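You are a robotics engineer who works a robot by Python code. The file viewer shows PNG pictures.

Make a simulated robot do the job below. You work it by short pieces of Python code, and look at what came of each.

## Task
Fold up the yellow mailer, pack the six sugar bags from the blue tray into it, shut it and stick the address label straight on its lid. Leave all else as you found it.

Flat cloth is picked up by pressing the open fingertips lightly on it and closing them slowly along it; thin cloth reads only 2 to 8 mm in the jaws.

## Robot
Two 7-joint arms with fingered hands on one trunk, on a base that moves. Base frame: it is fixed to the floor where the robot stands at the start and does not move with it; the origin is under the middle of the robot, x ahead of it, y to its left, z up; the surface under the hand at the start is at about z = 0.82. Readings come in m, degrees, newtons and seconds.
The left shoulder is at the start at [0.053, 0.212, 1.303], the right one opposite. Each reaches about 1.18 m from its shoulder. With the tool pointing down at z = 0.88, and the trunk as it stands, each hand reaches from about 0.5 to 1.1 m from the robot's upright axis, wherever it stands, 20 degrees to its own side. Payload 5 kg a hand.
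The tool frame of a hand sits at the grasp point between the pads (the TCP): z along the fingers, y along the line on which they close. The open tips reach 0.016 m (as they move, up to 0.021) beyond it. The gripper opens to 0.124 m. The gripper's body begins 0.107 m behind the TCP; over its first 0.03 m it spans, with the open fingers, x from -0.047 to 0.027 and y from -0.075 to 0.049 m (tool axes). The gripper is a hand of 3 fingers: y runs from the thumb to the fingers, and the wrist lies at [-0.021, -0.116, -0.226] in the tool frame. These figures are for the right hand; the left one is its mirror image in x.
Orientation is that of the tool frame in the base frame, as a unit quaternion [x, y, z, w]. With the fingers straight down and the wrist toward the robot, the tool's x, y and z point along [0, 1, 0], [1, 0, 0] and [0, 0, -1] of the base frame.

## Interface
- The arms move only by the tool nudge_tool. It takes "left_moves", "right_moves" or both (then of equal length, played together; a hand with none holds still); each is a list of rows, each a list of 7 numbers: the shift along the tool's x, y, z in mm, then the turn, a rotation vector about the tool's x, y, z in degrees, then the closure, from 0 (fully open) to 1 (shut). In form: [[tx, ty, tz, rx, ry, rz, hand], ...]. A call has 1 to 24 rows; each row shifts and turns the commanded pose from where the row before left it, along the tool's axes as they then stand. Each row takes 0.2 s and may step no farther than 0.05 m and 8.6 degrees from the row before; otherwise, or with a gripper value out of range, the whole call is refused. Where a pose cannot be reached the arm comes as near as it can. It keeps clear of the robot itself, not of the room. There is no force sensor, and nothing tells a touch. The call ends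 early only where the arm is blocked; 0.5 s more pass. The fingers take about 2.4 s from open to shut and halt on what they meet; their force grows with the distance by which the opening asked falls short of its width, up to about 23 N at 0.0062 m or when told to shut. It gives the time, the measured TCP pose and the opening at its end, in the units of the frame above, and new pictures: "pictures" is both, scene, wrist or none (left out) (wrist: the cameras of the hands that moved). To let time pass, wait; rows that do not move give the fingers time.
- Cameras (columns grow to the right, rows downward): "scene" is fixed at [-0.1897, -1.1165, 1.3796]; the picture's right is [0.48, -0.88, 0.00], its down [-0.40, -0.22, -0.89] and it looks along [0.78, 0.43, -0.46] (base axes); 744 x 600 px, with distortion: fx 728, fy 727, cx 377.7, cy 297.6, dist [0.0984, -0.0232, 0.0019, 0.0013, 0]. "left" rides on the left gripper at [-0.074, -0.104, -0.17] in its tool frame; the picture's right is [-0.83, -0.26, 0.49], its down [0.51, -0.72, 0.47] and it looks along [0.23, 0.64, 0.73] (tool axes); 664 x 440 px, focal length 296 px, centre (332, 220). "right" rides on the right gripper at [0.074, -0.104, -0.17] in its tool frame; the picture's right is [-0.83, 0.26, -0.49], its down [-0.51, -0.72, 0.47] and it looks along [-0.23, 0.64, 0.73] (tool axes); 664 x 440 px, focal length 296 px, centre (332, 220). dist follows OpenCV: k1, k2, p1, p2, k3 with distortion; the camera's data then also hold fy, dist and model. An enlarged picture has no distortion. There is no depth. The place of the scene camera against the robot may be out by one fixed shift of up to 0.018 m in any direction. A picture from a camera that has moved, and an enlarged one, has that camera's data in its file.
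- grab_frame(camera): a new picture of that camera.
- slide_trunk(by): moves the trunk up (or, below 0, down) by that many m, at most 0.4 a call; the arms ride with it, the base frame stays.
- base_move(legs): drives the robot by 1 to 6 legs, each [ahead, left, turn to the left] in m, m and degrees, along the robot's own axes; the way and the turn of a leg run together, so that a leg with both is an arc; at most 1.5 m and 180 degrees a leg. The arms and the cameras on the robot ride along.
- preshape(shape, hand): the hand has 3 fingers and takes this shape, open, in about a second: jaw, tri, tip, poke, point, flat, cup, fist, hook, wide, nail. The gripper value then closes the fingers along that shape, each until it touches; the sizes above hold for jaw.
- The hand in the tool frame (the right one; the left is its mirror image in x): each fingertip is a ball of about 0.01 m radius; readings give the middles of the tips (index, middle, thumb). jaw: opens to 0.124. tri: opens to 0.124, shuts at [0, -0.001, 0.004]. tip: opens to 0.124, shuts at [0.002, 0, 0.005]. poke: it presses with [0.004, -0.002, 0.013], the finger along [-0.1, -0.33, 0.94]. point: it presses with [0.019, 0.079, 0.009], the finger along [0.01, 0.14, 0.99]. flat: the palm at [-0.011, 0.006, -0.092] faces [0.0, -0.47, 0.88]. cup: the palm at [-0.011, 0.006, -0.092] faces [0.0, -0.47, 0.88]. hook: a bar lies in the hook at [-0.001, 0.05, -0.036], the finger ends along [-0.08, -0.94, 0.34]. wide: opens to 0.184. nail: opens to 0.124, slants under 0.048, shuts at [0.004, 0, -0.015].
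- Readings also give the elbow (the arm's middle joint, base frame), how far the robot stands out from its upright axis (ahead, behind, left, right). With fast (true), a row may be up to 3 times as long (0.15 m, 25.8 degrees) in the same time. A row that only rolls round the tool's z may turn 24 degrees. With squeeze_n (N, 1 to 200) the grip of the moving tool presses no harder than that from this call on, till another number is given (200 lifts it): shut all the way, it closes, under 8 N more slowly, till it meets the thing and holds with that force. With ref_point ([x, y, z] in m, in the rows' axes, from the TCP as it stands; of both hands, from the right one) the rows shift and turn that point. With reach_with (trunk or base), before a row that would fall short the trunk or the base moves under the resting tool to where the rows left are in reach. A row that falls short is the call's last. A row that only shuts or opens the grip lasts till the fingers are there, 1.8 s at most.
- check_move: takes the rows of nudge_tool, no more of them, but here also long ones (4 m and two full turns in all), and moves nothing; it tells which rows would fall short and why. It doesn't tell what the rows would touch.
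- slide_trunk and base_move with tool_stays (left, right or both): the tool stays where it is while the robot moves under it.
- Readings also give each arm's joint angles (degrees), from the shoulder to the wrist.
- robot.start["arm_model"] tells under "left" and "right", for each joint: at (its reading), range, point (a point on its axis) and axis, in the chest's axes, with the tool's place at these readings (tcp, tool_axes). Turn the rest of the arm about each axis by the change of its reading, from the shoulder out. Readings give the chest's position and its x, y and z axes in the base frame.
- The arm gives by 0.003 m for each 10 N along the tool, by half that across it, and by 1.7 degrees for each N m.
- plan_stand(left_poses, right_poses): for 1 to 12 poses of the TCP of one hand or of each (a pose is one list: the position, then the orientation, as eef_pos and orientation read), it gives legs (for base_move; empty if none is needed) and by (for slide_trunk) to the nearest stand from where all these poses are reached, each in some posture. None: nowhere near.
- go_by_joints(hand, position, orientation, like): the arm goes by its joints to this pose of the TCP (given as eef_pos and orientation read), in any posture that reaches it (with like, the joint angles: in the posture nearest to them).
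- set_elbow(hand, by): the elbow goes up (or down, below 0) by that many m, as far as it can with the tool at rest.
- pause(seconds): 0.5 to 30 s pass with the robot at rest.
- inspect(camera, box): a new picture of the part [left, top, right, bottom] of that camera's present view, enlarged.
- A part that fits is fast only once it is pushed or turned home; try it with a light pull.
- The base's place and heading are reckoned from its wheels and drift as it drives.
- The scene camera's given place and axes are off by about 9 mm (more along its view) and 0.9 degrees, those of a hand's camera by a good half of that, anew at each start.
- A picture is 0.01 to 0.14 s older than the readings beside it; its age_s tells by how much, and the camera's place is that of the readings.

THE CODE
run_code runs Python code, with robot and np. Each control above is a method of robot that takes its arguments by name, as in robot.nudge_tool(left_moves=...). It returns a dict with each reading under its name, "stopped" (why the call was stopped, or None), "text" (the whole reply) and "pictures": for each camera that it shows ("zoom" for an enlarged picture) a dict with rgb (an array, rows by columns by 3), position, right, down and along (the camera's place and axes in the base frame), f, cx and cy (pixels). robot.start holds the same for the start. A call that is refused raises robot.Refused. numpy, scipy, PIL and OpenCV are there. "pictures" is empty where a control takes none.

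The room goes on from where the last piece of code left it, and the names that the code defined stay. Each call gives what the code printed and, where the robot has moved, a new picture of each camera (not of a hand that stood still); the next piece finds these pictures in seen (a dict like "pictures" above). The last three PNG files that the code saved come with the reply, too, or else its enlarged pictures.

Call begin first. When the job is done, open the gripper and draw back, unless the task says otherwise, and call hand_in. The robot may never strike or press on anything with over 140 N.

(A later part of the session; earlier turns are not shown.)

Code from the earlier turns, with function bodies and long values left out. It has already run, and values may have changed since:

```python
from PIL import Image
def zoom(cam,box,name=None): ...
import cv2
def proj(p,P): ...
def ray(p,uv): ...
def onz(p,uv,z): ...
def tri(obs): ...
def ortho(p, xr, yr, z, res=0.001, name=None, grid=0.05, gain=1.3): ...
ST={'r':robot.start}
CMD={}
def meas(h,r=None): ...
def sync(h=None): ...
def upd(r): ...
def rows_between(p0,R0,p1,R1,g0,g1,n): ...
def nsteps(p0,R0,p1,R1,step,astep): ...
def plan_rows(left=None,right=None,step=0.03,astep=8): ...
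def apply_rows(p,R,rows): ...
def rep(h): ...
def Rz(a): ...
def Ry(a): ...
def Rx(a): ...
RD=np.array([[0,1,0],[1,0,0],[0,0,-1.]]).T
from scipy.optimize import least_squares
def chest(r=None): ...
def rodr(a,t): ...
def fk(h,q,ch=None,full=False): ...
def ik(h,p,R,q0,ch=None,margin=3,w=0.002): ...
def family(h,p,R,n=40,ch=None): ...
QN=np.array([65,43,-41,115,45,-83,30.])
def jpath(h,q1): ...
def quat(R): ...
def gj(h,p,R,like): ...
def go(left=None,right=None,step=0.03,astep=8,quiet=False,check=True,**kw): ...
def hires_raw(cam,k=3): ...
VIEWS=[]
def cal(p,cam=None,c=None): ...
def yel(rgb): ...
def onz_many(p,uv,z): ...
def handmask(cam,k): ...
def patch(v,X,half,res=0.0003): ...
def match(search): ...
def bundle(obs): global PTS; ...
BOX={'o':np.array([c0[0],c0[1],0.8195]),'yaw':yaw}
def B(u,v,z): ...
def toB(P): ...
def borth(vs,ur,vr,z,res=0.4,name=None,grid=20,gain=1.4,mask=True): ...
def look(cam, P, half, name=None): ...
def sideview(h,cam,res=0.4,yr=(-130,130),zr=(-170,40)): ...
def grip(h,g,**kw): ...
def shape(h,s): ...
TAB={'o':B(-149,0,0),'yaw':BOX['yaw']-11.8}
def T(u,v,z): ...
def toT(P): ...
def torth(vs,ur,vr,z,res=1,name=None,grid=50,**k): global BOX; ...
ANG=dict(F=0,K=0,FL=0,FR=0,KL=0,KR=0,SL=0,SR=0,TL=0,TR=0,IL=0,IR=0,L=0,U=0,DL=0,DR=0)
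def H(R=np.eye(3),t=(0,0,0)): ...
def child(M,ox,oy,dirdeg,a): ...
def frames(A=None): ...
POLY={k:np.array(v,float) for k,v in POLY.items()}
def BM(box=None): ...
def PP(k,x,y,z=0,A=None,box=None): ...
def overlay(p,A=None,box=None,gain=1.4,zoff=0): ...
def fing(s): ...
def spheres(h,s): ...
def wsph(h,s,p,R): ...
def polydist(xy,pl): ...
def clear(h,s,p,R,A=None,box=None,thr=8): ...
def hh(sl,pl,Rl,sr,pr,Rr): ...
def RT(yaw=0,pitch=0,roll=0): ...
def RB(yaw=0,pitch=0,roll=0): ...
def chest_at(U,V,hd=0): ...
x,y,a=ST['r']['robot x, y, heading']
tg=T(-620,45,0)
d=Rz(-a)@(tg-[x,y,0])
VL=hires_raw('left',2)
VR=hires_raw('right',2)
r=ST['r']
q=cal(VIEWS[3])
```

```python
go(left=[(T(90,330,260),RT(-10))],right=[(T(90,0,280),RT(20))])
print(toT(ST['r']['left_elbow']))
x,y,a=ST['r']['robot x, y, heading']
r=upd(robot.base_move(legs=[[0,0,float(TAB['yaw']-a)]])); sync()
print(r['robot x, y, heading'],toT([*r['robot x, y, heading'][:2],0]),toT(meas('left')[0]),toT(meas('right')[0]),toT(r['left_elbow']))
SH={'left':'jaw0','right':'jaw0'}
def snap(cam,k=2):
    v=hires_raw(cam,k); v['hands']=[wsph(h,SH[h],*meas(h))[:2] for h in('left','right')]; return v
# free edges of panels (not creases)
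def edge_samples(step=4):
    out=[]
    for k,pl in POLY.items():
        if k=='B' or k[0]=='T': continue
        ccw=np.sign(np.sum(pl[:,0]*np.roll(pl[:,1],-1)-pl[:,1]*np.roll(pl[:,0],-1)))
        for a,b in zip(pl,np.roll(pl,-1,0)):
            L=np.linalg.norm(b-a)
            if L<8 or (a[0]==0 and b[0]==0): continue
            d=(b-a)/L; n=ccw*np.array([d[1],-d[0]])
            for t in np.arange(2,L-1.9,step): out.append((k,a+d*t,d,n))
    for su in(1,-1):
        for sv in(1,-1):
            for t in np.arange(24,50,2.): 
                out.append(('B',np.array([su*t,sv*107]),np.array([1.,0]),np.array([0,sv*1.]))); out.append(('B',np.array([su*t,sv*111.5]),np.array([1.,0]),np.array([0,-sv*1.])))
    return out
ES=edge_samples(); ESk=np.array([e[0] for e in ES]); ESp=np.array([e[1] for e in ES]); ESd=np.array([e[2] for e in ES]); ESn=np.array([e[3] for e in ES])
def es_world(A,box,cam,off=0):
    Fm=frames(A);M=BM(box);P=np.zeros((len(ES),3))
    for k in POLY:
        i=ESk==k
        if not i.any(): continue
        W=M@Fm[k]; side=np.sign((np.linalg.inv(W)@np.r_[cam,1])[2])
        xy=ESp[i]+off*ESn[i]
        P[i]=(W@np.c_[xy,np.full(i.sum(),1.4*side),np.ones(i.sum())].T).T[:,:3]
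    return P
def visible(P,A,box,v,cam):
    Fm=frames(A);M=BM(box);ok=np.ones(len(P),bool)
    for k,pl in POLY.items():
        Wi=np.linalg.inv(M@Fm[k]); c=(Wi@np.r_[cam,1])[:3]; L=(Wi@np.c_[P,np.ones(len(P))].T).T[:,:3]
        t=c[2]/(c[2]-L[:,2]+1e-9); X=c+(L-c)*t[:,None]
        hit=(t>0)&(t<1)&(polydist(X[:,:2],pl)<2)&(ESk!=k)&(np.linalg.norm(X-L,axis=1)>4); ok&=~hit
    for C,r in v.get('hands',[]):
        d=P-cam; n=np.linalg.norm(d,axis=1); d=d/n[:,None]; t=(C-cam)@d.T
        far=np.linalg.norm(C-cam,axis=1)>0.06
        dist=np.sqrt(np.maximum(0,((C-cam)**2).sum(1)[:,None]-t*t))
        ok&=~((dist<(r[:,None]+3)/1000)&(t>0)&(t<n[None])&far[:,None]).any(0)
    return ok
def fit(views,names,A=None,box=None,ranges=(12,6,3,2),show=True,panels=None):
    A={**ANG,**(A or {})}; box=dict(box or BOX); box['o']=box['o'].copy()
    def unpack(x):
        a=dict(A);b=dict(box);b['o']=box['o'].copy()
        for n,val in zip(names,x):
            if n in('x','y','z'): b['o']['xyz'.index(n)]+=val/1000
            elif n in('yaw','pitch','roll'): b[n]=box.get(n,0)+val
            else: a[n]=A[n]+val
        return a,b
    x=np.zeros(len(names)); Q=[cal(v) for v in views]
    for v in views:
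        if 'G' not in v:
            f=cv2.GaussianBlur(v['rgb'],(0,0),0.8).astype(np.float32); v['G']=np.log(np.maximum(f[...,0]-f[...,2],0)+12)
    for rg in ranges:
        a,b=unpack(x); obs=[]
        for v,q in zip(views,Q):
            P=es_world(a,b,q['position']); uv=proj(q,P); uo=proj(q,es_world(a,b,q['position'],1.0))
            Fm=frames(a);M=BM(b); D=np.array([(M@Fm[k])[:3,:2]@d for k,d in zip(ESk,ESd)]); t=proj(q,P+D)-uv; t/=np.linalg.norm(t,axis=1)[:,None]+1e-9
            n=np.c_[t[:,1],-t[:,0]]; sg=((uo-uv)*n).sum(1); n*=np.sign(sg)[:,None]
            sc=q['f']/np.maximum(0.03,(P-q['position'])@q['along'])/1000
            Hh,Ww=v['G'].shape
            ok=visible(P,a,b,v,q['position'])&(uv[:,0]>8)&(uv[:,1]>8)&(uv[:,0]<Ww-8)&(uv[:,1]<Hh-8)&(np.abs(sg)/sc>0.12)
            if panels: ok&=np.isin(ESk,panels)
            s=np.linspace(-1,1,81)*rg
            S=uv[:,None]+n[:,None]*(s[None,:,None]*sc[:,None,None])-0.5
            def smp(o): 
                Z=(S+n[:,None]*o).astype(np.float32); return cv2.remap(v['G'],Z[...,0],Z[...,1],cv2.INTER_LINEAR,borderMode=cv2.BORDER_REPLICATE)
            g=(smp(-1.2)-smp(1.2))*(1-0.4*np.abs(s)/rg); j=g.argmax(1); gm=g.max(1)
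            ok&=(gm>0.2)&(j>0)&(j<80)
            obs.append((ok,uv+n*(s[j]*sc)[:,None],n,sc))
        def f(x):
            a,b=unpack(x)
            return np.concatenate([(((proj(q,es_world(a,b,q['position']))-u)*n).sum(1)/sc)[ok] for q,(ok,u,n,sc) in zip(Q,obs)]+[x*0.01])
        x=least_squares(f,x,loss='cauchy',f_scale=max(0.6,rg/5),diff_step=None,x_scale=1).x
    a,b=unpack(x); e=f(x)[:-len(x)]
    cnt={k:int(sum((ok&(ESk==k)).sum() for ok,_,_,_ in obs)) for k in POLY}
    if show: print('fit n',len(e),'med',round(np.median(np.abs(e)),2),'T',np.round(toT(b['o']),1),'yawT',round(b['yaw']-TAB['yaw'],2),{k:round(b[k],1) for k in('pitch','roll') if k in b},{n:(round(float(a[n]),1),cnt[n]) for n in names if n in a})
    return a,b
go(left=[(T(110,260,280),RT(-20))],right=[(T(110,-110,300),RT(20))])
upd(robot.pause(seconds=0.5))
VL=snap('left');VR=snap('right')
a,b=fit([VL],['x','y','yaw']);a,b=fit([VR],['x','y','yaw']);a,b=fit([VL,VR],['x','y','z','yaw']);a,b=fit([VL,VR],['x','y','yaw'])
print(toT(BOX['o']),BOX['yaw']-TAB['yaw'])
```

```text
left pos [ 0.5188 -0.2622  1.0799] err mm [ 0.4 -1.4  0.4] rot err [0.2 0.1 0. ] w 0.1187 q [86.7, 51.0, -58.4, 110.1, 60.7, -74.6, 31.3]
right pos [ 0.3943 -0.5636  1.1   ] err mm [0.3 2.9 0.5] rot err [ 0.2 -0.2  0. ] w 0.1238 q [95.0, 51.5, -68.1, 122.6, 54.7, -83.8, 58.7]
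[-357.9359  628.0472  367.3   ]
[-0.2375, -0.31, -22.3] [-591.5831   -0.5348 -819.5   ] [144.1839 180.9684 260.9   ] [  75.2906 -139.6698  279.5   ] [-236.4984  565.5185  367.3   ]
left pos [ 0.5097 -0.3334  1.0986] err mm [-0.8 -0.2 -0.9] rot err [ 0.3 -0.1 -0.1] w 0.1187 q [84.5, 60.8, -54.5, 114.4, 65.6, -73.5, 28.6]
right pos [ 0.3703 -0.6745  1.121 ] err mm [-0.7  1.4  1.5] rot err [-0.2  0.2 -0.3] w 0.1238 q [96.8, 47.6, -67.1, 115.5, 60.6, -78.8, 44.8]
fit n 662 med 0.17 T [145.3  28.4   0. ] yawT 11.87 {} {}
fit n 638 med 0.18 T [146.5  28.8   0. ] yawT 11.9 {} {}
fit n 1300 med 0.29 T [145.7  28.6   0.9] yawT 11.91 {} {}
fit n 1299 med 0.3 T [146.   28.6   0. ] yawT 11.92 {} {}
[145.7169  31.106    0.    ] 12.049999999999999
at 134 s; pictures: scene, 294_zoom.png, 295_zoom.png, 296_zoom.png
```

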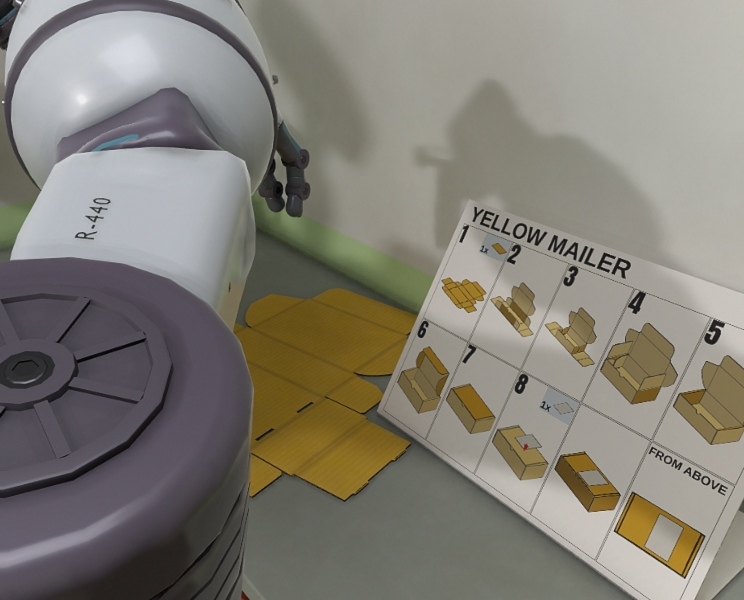

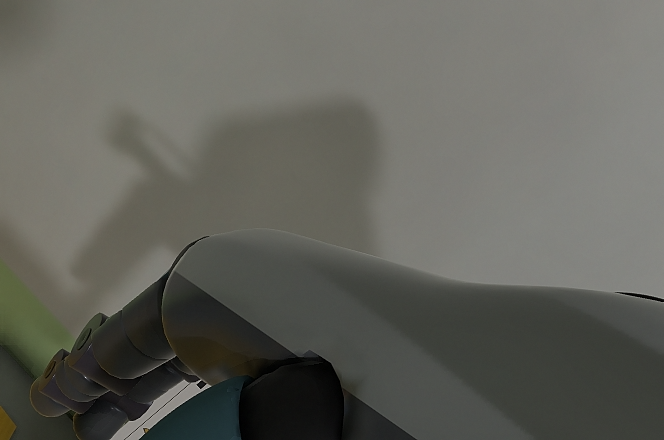

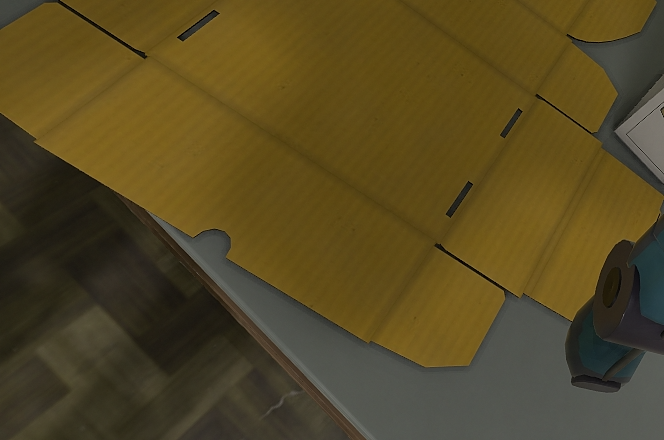

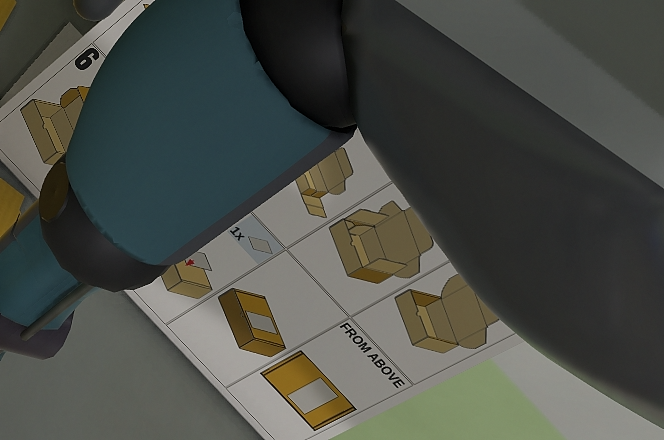

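```python
# carry the table frame along with the odometry drift
dy=b['yaw']-BOX['yaw']; TAB={'o':b['o']+Rz(dy)@(TAB['o']-BOX['o']),'yaw':TAB['yaw']+dy}; BOX=b
def blank(): Image.fromarray(np.zeros((8,8,3),np.uint8)).save('z.png')
def tips(h):
    p,R=meas(h); return p+np.array(ST['r'][h+'_fingertips'])@R.T
go(right=[(T(20,-200,250),RT(20))])
RH=RB(-90,-0.7)
print(clear('left','jaw0',B(15,0,25),RH,thr=20))
go(left=[(B(15,0,120),RH)]); print(toT(ST['r']['left_elbow']))
go(left=[(B(15,0,28),RH)],step=0.02); print(toB(tips('left')))
for z in (22,20,19,18,17,16,15):
    go(left=[(B(15,0,z),RH)],quiet=True); 
    print(z,toB(meas('left')[0]),toB(tips('left'))[:,2],ST['r']['left_fingertips'])
```

```text
right pos [ 0.2515 -0.7285  1.07  ] err mm [-1.2 -1.2  0.5] rot err [-0.2  0.  -0.2] w 0.1238 q [89.2, 64.9, -66.2, 129.0, 60.4, -71.4, 44.2]
{'B': (7.1, 'thumb3'), 'table': (10.1, 'thumb3')}
left pos [ 0.4702 -0.5665  0.9379] err mm [-1.2 -2.8 -1.6] rot err [0.1 0.2 0. ] w 0.1187 q [82.1, 33.4, -63.6, 87.5, 86.2, -66.1, -34.2]
[-168.8245  451.4069  299.9   ]
left pos [ 0.4713 -0.5644  0.8481] err mm [-0.1 -0.7  0.6] rot err [0.1 0.2 0. ] w 0.1187 q [77.2, 31.8, -65.3, 82.8, 84.4, -60.8, -39.5]
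[[  6.0639 -71.5963  25.8595]
 [ 30.7582 -72.3085  23.8904]
 [ 15.4208  72.2123  25.6468]]
22 [14.1739 -1.4293 21.2   ] [18.4595 16.4904 18.2468] [[-0.009, 0.0709, 0.0035], [0.0157, 0.0716, 0.0054], [0.0004, -0.0729, 0.0022]]
20 [14.2709 -2.5296 19.2   ] [16.4595 14.4904 16.2468] [[-0.009, 0.0709, 0.0035], [0.0157, 0.0716, 0.0054], [0.0004, -0.0729, 0.0022]]
19 [14.2886 -2.628  18.7   ] [15.9595 13.9904 15.7468] [[-0.009, 0.0709, 0.0035], [0.0157, 0.0716, 0.0054], [0.0004, -0.0729, 0.0022]]
18 [15.0759 -2.4859 18.4   ] [15.7992 13.8359 15.3017] [[-0.009, 0.0709, 0.0035], [0.0157, 0.0716, 0.0054], [0.0004, -0.0729, 0.0022]]
17 [15.3001 -2.039  18.3   ] [15.6685 15.6612 15.2155] [[-0.009, 0.0709, 0.0035], [0.015, 0.0721, 0.0035], [0.0004, -0.0729, 0.0022]]
16 [15.0855 -1.9761 18.7   ] [16.2389 14.7953 15.4566] [[-0.009, 0.0709, 0.0035], [0.0165, 0.0727, 0.0049], [0.0004, -0.0729, 0.0022]]
15 [15.1839 -1.9584 18.5   ] [16.3182 14.4794 14.9665] [[-0.009, 0.0709, 0.0035], [0.0153, 0.0719, 0.0053], [0.0004, -0.0729, 0.0022]]
at 144 s; pictures: scene, right, left
```

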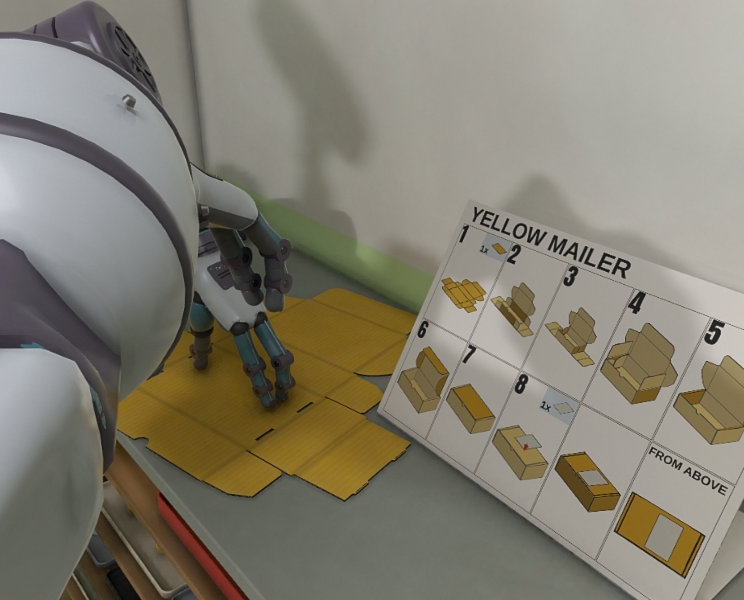

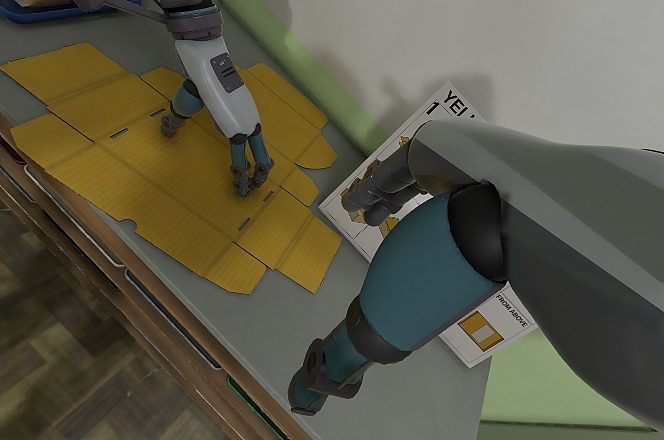

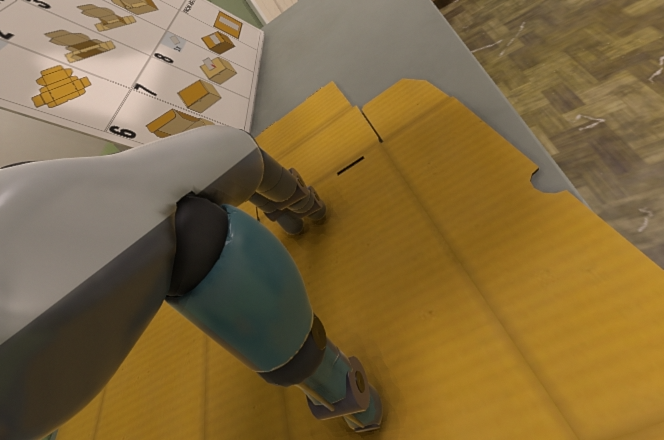

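```python
def drag(h,tgtU,tgtV,yaw=0,n=6,step=0.008):
    global BOX
    p,R=CMD[h]; loc=toB(p); Rl=Rz(-BOX['yaw'])@R
    o1=T(tgtU,tgtV,0); y1=TAB['yaw']+yaw; W=[]
    for t in np.linspace(0,1,n+1)[1:]:
        o=BOX['o']+(o1-BOX['o'])*t; y=BOX['yaw']+(y1-BOX['yaw'])*t
        W.append((o+Rz(y)@loc/1000,Rz(y)@Rl))
    go(**{h:W},step=step,astep=2)
    BOX={'o':o1,'yaw':y1}
go(left=[(B(15,0,16.5),RH)],quiet=True)
drag('left',72,48)
VR=snap('right'); a,b=fit([VR],['x','y','yaw']); Image.fromarray(overlay(VR,a,b)).save('a.png')
```

```text
left pos [ 0.4081 -0.5229  0.838 ] err mm [-0.6  0.3  2. ] rot err [-0.5 -0.2  0.4] w 0.1176 q [73.7, 36.9, -65.7, 91.7, 88.2, -62.8, -48.2]
fit n 38 med 0.29 T [75.6 49.8  0. ] yawT -1.57 {} {}
at 148 s; pictures: scene, left, a.png
```

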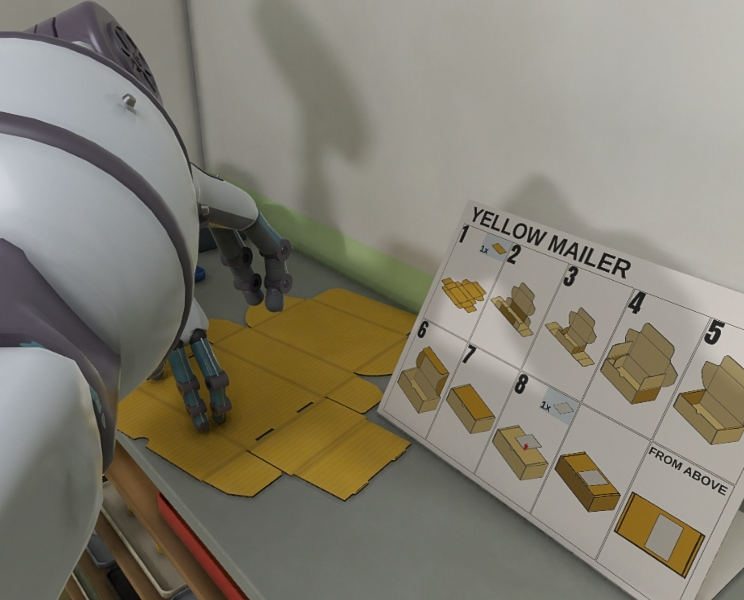

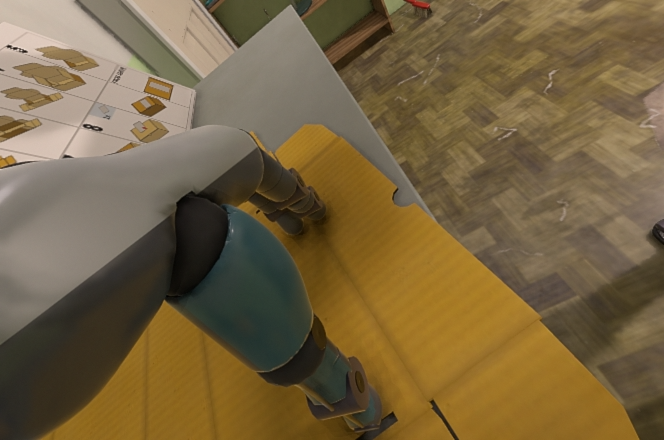

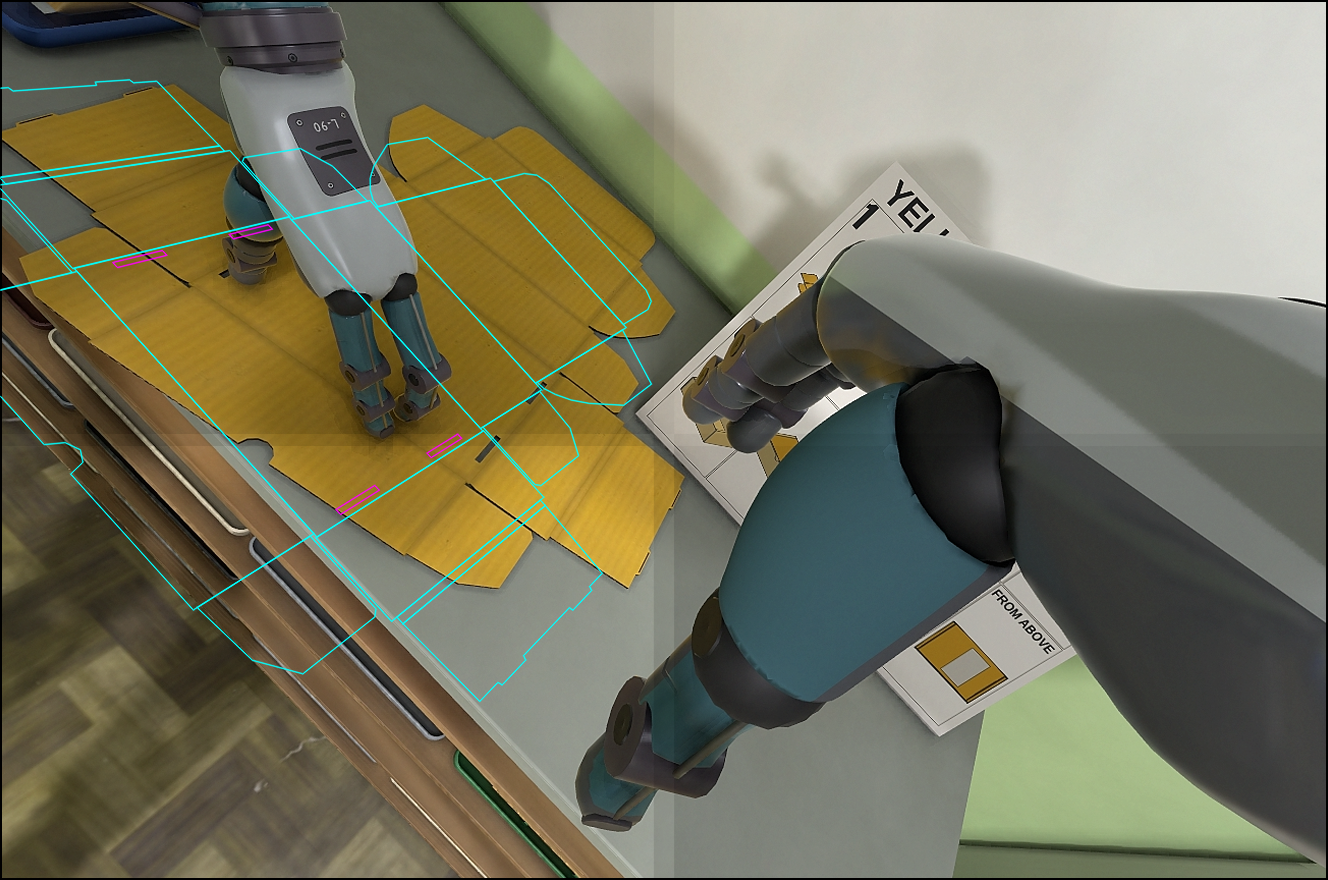

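```python
BOX={'o':T(145.7,31.1,0),'yaw':TAB['yaw']+12.05}
a,b=fit([VR],['x','y','yaw']); BOX=b
TIP={'flat':np.array([15,131,-24.2]),'point':np.array([-18.8,79,-0.8]),'poke':np.array([-4.4,3.9,5.4])}
def tcp(h,tip,P,R):
    t=np.array(TIP[tip] if isinstance(tip,str) else tip,float)
    if h=='right': t=t*[-1,1,1]
    return (np.asarray(P)-R@t/1000,R)
go(left=[(CMD['left'][0]+[0,0,0.06],None)],step=0.02)
RLf=RB(-35,5);RRf=RB(20,5)
go(left=[tcp('left','flat',B(20,80,110),RLf)])
shape('left','flat');shape('right','flat');SH={'left':'flat','right':'flat'}
print(ST['r']['left_fingertips'],ST['r']['right_fingertips'])
L=tcp('left','flat',B(20,80,13),RLf);Rr=tcp('right','flat',B(20,-80,13),RRf)
print(clear('left','flat',*L,thr=20),clear('right','flat',*Rr,thr=20),hh('flat',*L,'flat',*Rr))
go(left=[tcp('left','flat',B(20,80,60),RLf),tcp('left','flat',B(20,80,20),RLf)],right=[tcp('right','flat',B(20,-80,120),RRf),tcp('right','flat',B(20,-80,20),RRf)])
print(toT(ST['r']['left_elbow']))
for z in (16,14,12.5,11,9.5):
    go(left=[tcp('left','flat',B(20,80,z),RLf)],right=[tcp('right','flat',B(20,-80,z),RRf)],quiet=True)
    print(z,toB(tips('left'))[1],toB(tips('right'))[1],(meas('left')[0]-CMD['left'][0])*1000,(meas('right')[0]-CMD['right'][0])*1000)
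```

```text
fit n 578 med 0.47 T [146.9  32.7   0. ] yawT 12.03 {} {}
left pos [ 0.4088 -0.5227  0.8953] err mm [ 0.1  0.5 -0.7] rot err [ 0.1 -0.2  0.1] w 0.1176 q [76.8, 37.8, -64.0, 94.9, 89.2, -66.9, -44.3]
left pos [ 0.3879 -0.4015  0.915 ] err mm [-0.3 -0.2 -1.8] rot err [ 0.  -0.2  0.3] w 0.1177 q [68.9, 53.4, -60.8, 122.6, 46.2, -72.2, 40.6]
[[-0.0158, 0.1163, -0.0259], [0.0153, 0.1315, -0.0238], [-0.052, 0.0695, -0.058]] [[0.0154, 0.114, -0.0237], [-0.0161, 0.1278, -0.0205], [0.0599, 0.064, -0.0552]]
{'B': (0.0, 'middle2'), 'table': (3.0, 'middle2')} {'B': (0.0, 'middle2'), 'table': (3.0, 'middle2')} (56.6, 'thumb3', 'thumb3')
left pos [ 0.3881 -0.4013  0.8253] err mm [-0.1  0.  -1.5] rot err [ 0.1 -0.3  0.1] w 0.0 q [63.2, 51.9, -64.2, 117.4, 39.0, -64.9, 40.3]
right pos [ 0.3313 -0.6516  0.8285] err mm [ 0.8 -1.5  1.7] rot err [-0.   0.3 -0.2] w 0.0 q [77.3, 47.3, -78.0, 110.0, 46.8, -58.1, 35.4]
[-313.3977  571.8888  257.4   ]
16 [20.2981 79.6364 14.5698] [ 20.3765 -80.2145  16.3452] [-0.3295 -0.3795 -1.4095] [ 0.5723 -0.4427  1.2905]
14 [19.7967 79.0376 14.5698] [ 20.4477 -80.6081  13.3452] [-0.9295 -0.8795  0.5905] [ 0.5723 -0.8427  0.2905]
12.5 [20.1618 79.8407 13.4343] [ 19.5616 -80.2868  11.8287] [-0.6295 -0.4795  0.4905] [-0.2277 -0.3427  0.0905]
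11 [20.7432 78.4104 10.6394] [ 19.0624 -81.0902  12.0049] [-0.8295 -1.3795 -0.5095] [-0.8277 -1.0427  1.3905]
9.5 [21.1823 78.3799 11.4589] [ 21.2345 -82.4734  11.8477] [-0.0295 -0.6795  0.3905] [-0.3277 -1.9427  1.4905]
at 159 s; pictures: scene, right, left
```

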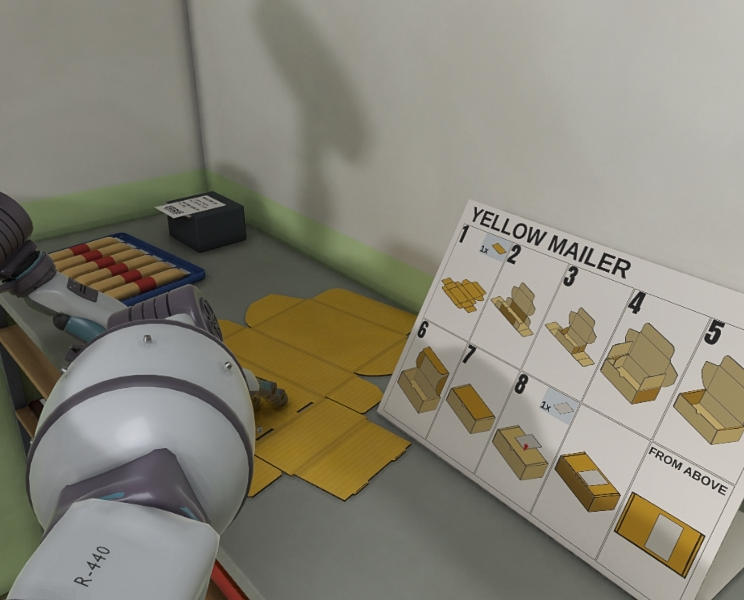

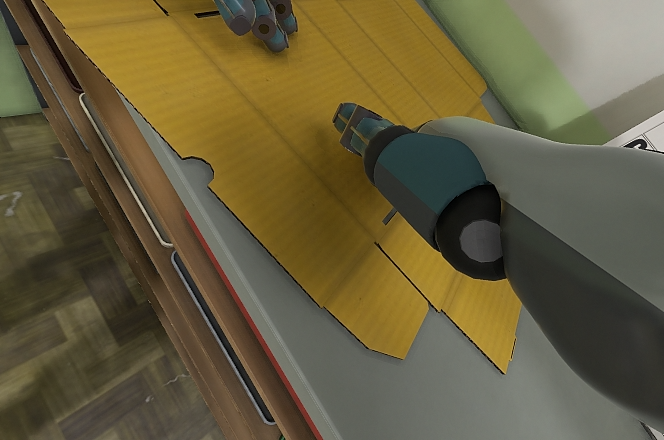

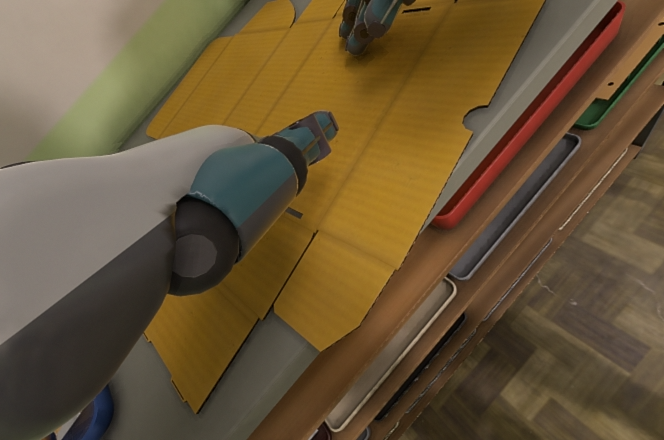

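```python
def drag2(tgtU,tgtV,yaw=0,n=4,step=0.008):
    global BOX
    o1=T(tgtU,tgtV,0); y1=TAB['yaw']+yaw; W={}
    for h in('left','right'):
        p,R=CMD[h]; loc=toB(p); Rl=Rz(-BOX['yaw'])@R; W[h]=[]
        for t in np.linspace(0,1,n+1)[1:]:
            o=BOX['o']+(o1-BOX['o'])*t; y=BOX['yaw']+(y1-BOX['yaw'])*t
            W[h].append((o+Rz(y)@loc/1000,Rz(y)@Rl))
    go(**W,step=step,astep=2)
    BOX={'o':o1,'yaw':y1}
go(left=[tcp('left','flat',B(20,80,8),RLf)],right=[tcp('right','flat',B(20,-80,8),RRf)],quiet=True)
drag2(122,38,8)
VR=snap('right');VL=snap('left'); Image.fromarray(np.vstack([overlay(VR),overlay(VL)])[::1]).resize((996,1320)).save('a.png')
a,b=fit([VR,VL],['x','y','yaw'])
```

```text
left pos [ 0.3786 -0.3833  0.8159] err mm [ 0.1 -0.9  1.1] rot err [-0.8 -0.8  0.4] w 0.0 q [61.3, 54.9, -64.4, 118.5, 39.8, -60.1, 36.5]
right pos [ 0.3026 -0.628   0.8173] err mm [-0.9 -1.5  2.5] rot err [ 0.1 -0.6 -0.1] w 0.0 q [73.9, 47.7, -78.1, 114.8, 39.1, -60.8, 44.5]
fit n 461 med 0.24 T [140.9  32.4   0. ] yawT 12.01 {} {}
at 162 s; pictures: scene, right, left, a.png
```

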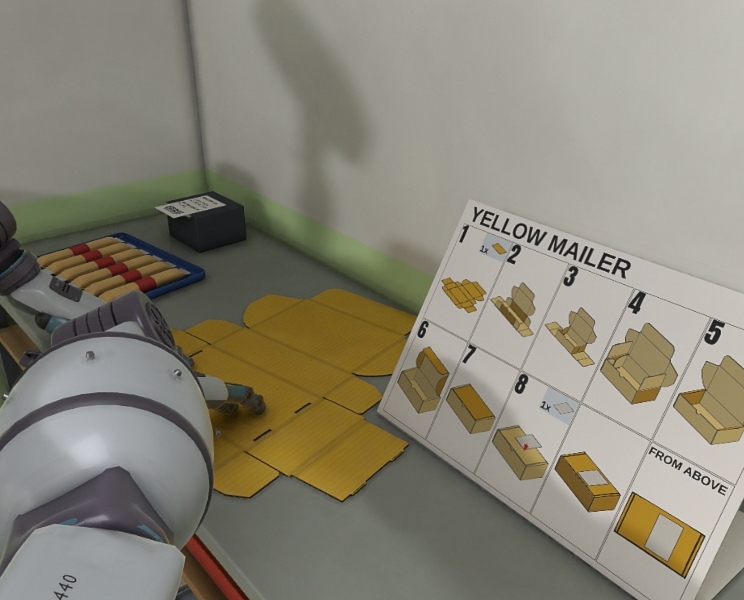

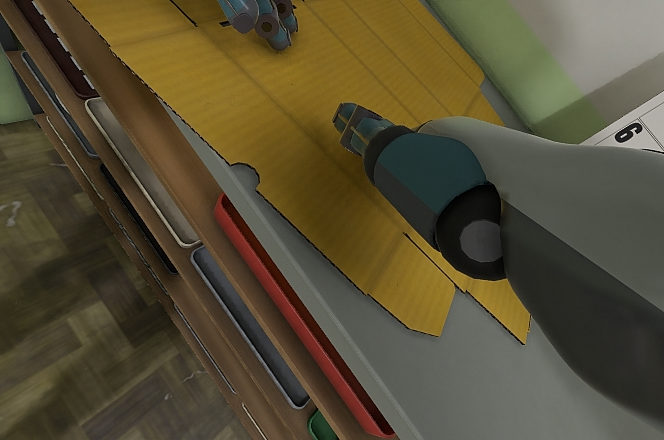

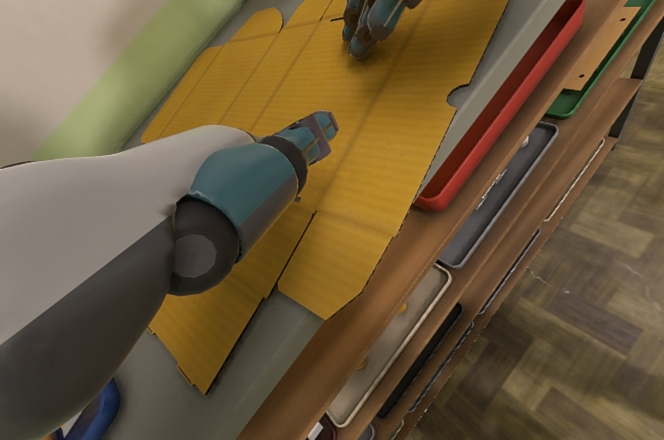

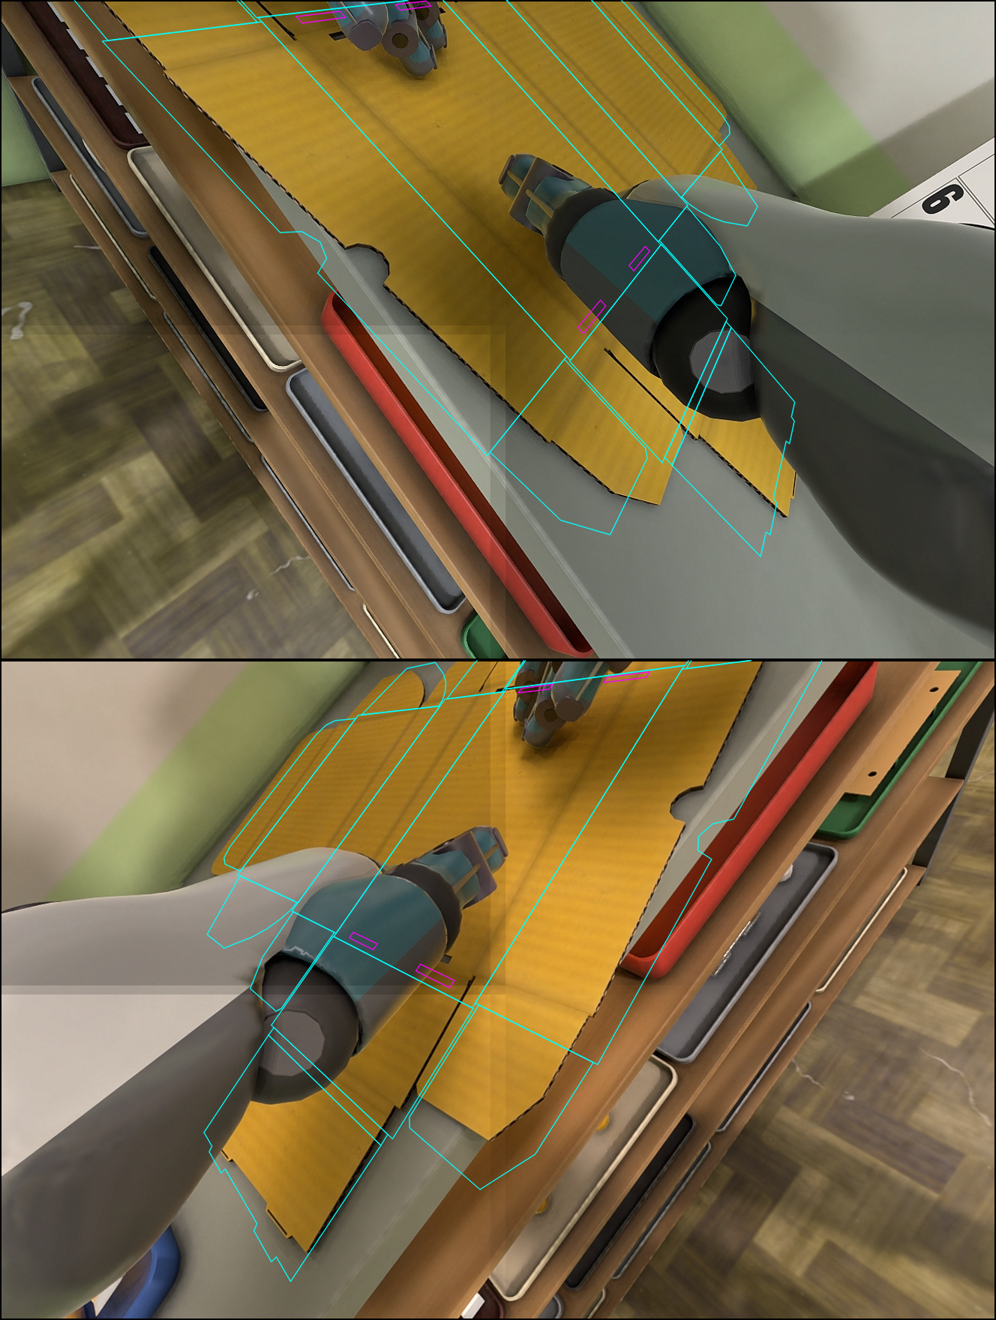

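```python
BOX=b
go(left=[(CMD['left'][0]+[0,0,0.06],None)],right=[(CMD['right'][0]+[0,0,0.10],None)],step=0.02)
go(left=[tcp('left','flat',B(-190,110,70),RB(-15,0))])
shape('right','jaw'); SH['right']='jaw0'
RHr=RB(90,-0.7)
print(clear('right','jaw0',B(15,0,17),RHr,thr=20))
RLs=RB(-15,0)
def pt(k,a,x,y,off=-12,A=None): return PP(k,x,y,off,{**(A or {}),k:a})
path=[(0,B(-141,95,-22)),(3,B(-140,95,-8))]+[(a,pt('F',a,r_,-95)) for a,r_ in[(12,68),(20,64),(30,58),(45,55),(60,55),(90,55),(110,55),(130,55)]]
for a,P in path:
    L=tcp('left','flat',P,RLs); print(a,np.round(toT(P)),clear('left','flat',*L,A={'F':a},thr=6),hh('flat',*L,'jaw0',B(15,0,17),RHr),clear('right','jaw0',B(15,0,17),RHr,A={'F':a},thr=12))
```

```text
left pos [ 0.3778 -0.383   0.8745] err mm [-0.7 -0.6 -0.3] rot err [-0.2 -0.1  0.3] w 0.0 q [66.0, 56.2, -63.0, 122.2, 45.5, -65.5, 36.5]
right pos [ 0.3026 -0.6278  0.9141] err mm [-0.9 -1.3 -0.7] rot err [ 0.1  0.  -0. ] w 0.0 q [80.9, 49.2, -74.7, 120.3, 48.0, -68.6, 43.8]
left hand would fall short: row 7, 8 (row 7: joint 4 at its end (1 is at the shoulder); short by 0.019 m and 2.0 degrees; the last pose is in reach with the trunk moved by 0.05 m; with reach_with the robot looks for a place from which the rows are in reach)
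left fingertips at the last pose, as now bent (base frame): [[0.258, -0.438, 0.891], [0.285, -0.416, 0.889], [0.2, -0.451, 0.923]]
Traceback (most recent call last):
  File "code33", line 4, in <module>
    go(left=[tcp('left','flat',B(-190,110,70),RB(-15,0))])
    ~~^^^^^^^^^^^^^^^^^^^^^^^^^^^^^^^^^^^^^^^^^^^^^^^^^^^^
  File "code16", line 11, in go
    print(c['text']); raise RuntimeError('unreachable')
                      ^^^^^^^^^^^^^^^^^^^^^^^^^^^^^^^^^
RuntimeError: unreachable
at 164 s; pictures: scene, right, left
```

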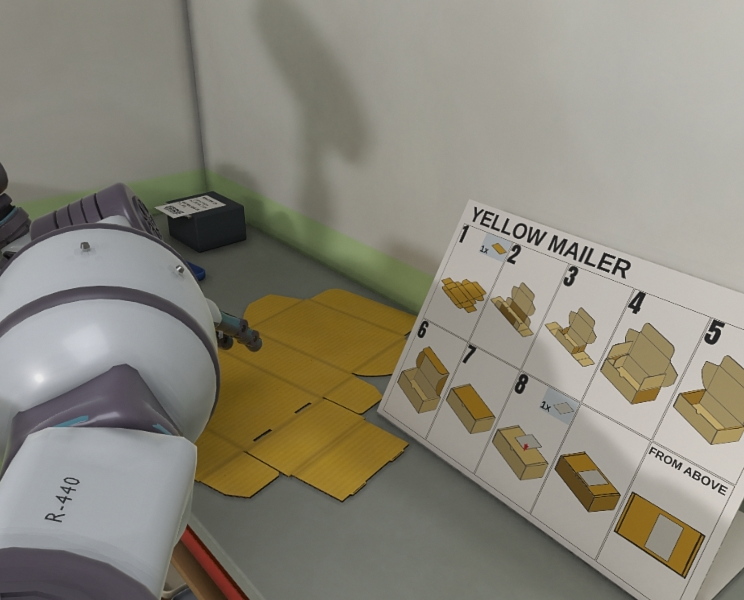

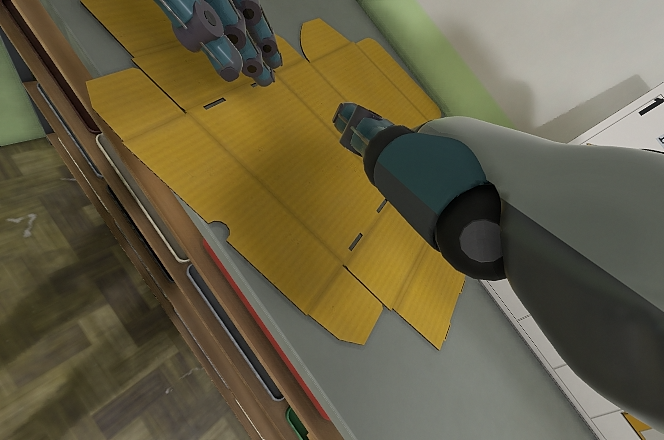

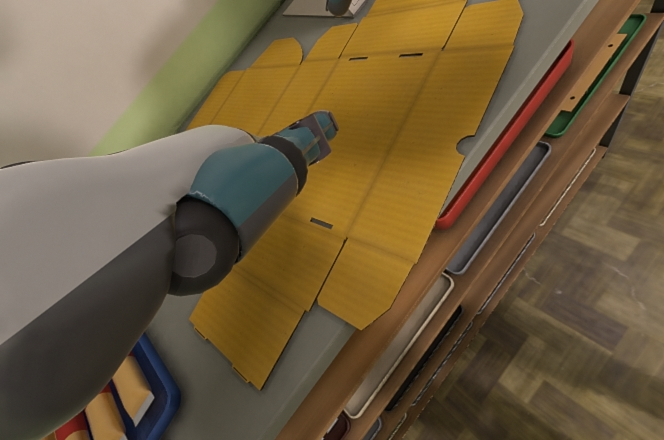

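```python
r=upd(robot.slide_trunk(by=0.07)); sync(); print(r['chest position'],r['chest axes'],toT(r['left_elbow']),r['trunk travel left (down, up)'])
shape('right','jaw'); SH['right']='jaw0'
RHr=RB(90,-0.7)
print(clear('right','jaw0',B(15,0,17),RHr,thr=20))
RLs=RB(-15,0)
def pt(k,a,x,y,off=-12,A=None): return PP(k,x,y,off,{**(A or {}),k:a})
def ikc(h,p,R,q0=None):
    q,e=ik(h,p,R,np.array(ST['r'][h+'_joint angles']) if q0 is None else q0,w=0.004); el=toT(fk(h,q,None,True)[2][3])
    return ('ok' if e<0.1 else 'XX %.1f'%e),np.round(q).astype(int).tolist(),np.round(el).astype(int).tolist()
path=[(0,B(-165,95,30)),(0,B(-165,95,-22)),(0,B(-141,95,-22)),(3,B(-140,95,-8))]+[(a,pt('F',a,r_,-95)) for a,r_ in[(12,68),(20,64),(30,58),(45,55),(60,55),(90,55),(110,55),(130,55)]]
for a,P in path:
    L=tcp('left','flat',P,RLs); print(a,np.round(toT(P)),clear('left','flat',*L,A={'F':a},thr=6),hh('flat',*L,'jaw0',B(15,0,17),RHr),clear('right','jaw0',B(15,0,17),RHr,A={'F':a},thr=12),ikc('left',*L))
print(ikc('right',B(15,0,17),RHr))
```

```text
[-0.2513, -0.3027, 1.3789] [[0.9177, -0.3745, -0.133], [0.3778, 0.9259, -0.0001], [0.1232, -0.0501, 0.9911]] [-366.7333  554.3583  299.5   ] [-0.561, 0.002]
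{'B': (-0.9, 'thumb3'), 'table': (2.1, 'thumb3')}
0 [-40.  91.  30.] {} (153.3, 'middle2', 'index2') {'B': (-0.9, 'thumb3'), 'table': (2.1, 'thumb3')} ('ok', [19, 40, -54, 130, 0, -82, 61], [-495, 498, 181])
0 [-40.  91. -22.] {} (156.4, 'middle2', 'index2') {'B': (-0.9, 'thumb3'), 'table': (2.1, 'thumb3')} ('ok', [16, 39, -54, 124, -3, -76, 61], [-514, 490, 172])
0 [-17.  96. -22.] {} (133.2, 'middle2', 'index2') {'B': (-0.9, 'thumb3'), 'table': (2.1, 'thumb3')} ('ok', [17, 39, -53, 122, -1, -75, 60], [-501, 489, 173])
3 [-16.  96.  -8.] {'F': (-1.7, 'middle2'), 'table': (5.8, 'middle2')} (129.6, 'middle2', 'index2') {'B': (-0.9, 'thumb3'), 'table': (2.1, 'thumb3')} ('ok', [18, 39, -53, 124, 0, -76, 60], [-495, 492, 176])
12 [-15.  96.   4.] {'F': (-2.3, 'middle2'), 'table': (5.3, 'middle2')} (127.4, 'middle2', 'index2') {'B': (-0.9, 'thumb3'), 'table': (2.1, 'thumb3')} ('ok', [19, 39, -53, 125, 1, -78, 60], [-491, 493, 179])
20 [-10.  97.  12.] {'F': (-2.9, 'middle2'), 'table': (5.8, 'middle2')} (122.4, 'middle2', 'index2') {'B': (-0.9, 'thumb3'), 'table': (2.1, 'thumb3')} ('ok', [20, 39, -53, 125, 2, -78, 59], [-485, 495, 181])
30 [-2. 99. 20.] {'F': (-2.4, 'middle2')} (114.6, 'middle2', 'index2') {'B': (-0.9, 'thumb3'), 'table': (2.1, 'thumb3')} ('ok', [21, 39, -53, 125, 3, -79, 59], [-478, 495, 184])
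45 [  6. 101.  32.] {'F': (0.5, 'middle2')} (106.7, 'middle2', 'index2') {'B': (-0.9, 'thumb3'), 'table': (2.1, 'thumb3')} ('ok', [22, 40, -52, 126, 5, -80, 59], [-469, 497, 188])
60 [ 16. 103.  43.] {'F': (0.5, 'middle2')} (98.2, 'middle2', 'index1') {'B': (-0.9, 'thumb3'), 'table': (2.1, 'thumb3')} ('ok', [24, 40, -52, 126, 6, -81, 58], [-460, 497, 192])
90 [ 41. 108.  56.] {'F': (0.5, 'middle2')} (74.8, 'middle2', 'index1') {'B': (-0.9, 'thumb3'), 'table': (2.1, 'thumb3')} ('ok', [27, 40, -51, 124, 9, -81, 57], [-441, 498, 199])
110 [ 60. 112.  57.] {'F': (0.5, 'middle2')} (57.3, 'middle2', 'index1') {'B': (-0.9, 'thumb3'), 'table': (2.1, 'thumb3')} ('ok', [28, 39, -51, 122, 11, -80, 56], [-431, 496, 202])
130 [ 78. 116.  51.] {'F': (0.5, 'middle2')} (40.5, 'middle2', 'index1') {'B': (-0.9, 'thumb3'), 'table': (2.1, 'thumb3')} ('ok', [29, 39, -50, 120, 12, -78, 55], [-424, 493, 203])
('ok', [59, 9, -48, 51, 77, -79, -78], [-199, -262, 280])
at 166 s; pictures: scene, right, left
```

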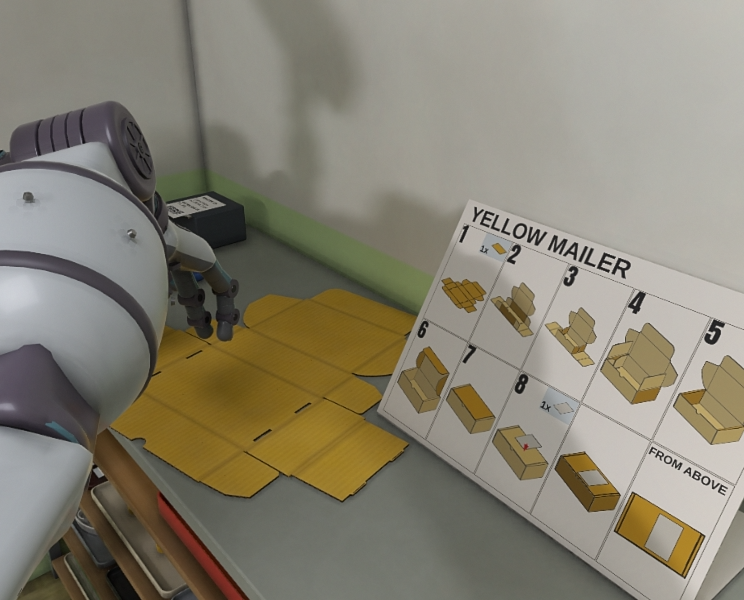

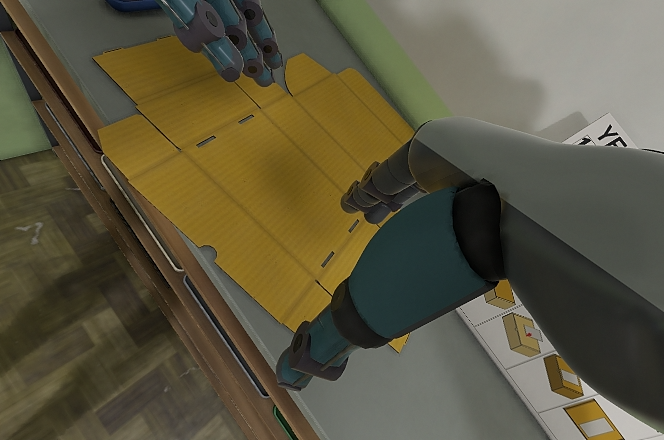

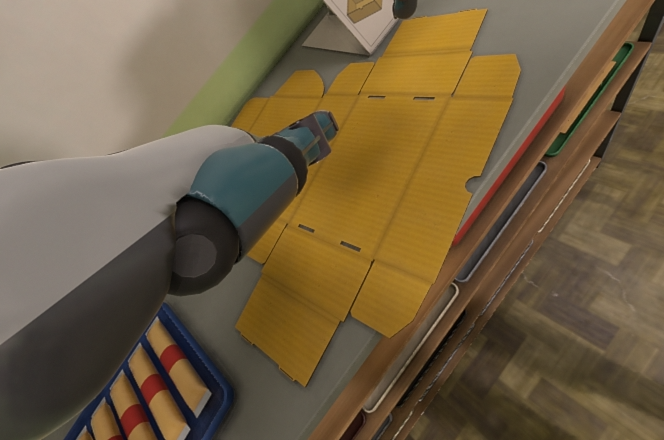

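```python
go(left=[tcp('left','flat',B(-165,95,110),RLs)]); print(toT(ST['r']['left_elbow']))
go(right=[(B(15,-20,130),RB(60,0)),(B(15,0,60),RHr),(B(15,0,24),RHr)])
go(right=[(B(15,0,15.5),RHr)],step=0.004)
go(left=[tcp('left','flat',B(-170,95,30),RLs),tcp('left','flat',B(-170,95,-24),RLs)],step=0.02)
go(left=[tcp('left','flat',B(-141,95,-22),RLs)],step=0.008)
print(toB(tips('left')),toB(tips('right')))
z=look('right',B(-130,95,0),0.08,'a.png')
```

```text
left pos [ 0.1818 -0.3913  0.907 ] err mm [-0.6  1.5  1.7] rot err [-0.3 -0.2 -0.2] w 0.0 q [25.8, 41.8, -54.9, 137.4, 6.8, -90.9, 62.2]
[-447.2282  511.3269  208.2   ]
right pos [ 0.4665 -0.5606  0.8434] err mm [-0.9  0.1 -0.1] rot err [-0.2 -0.   0.1] w 0.1191 q [63.7, 13.0, -60.5, 52.2, 88.7, -73.5, -76.8]
right pos [ 0.4675 -0.561   0.8379] err mm [ 0.1 -0.3  2.9] rot err [-0.  -0.2  0.1] w 0.1191 q [63.4, 12.7, -60.3, 51.4, 88.7, -73.1, -77.7]
left pos [ 0.176  -0.3912  0.7724] err mm [-1.5  0.7  1.1] rot err [ 0.1 -0.1 -0.2] w 0.0 q [19.6, 41.3, -60.3, 124.5, -3.1, -76.0, 66.1]
left pos [ 0.2056 -0.3965  0.7745] err mm [-0.4  0.6  1.2] rot err [-0.  -0.2 -0.2] w 0.0 q [21.6, 41.0, -58.8, 122.2, -0.2, -74.6, 64.4]
[[-163.8921   69.1667  -18.7892]
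 [-141.0001   95.7965  -21.1278]
 [-218.6384   46.5119   13.159 ]] [[  6.5838  69.6793  14.4731]
 [ 30.8806  71.0592  14.1587]
 [ 15.7161 -72.3175  15.1664]]
at 176 s; pictures: scene, right, left, a.png
```

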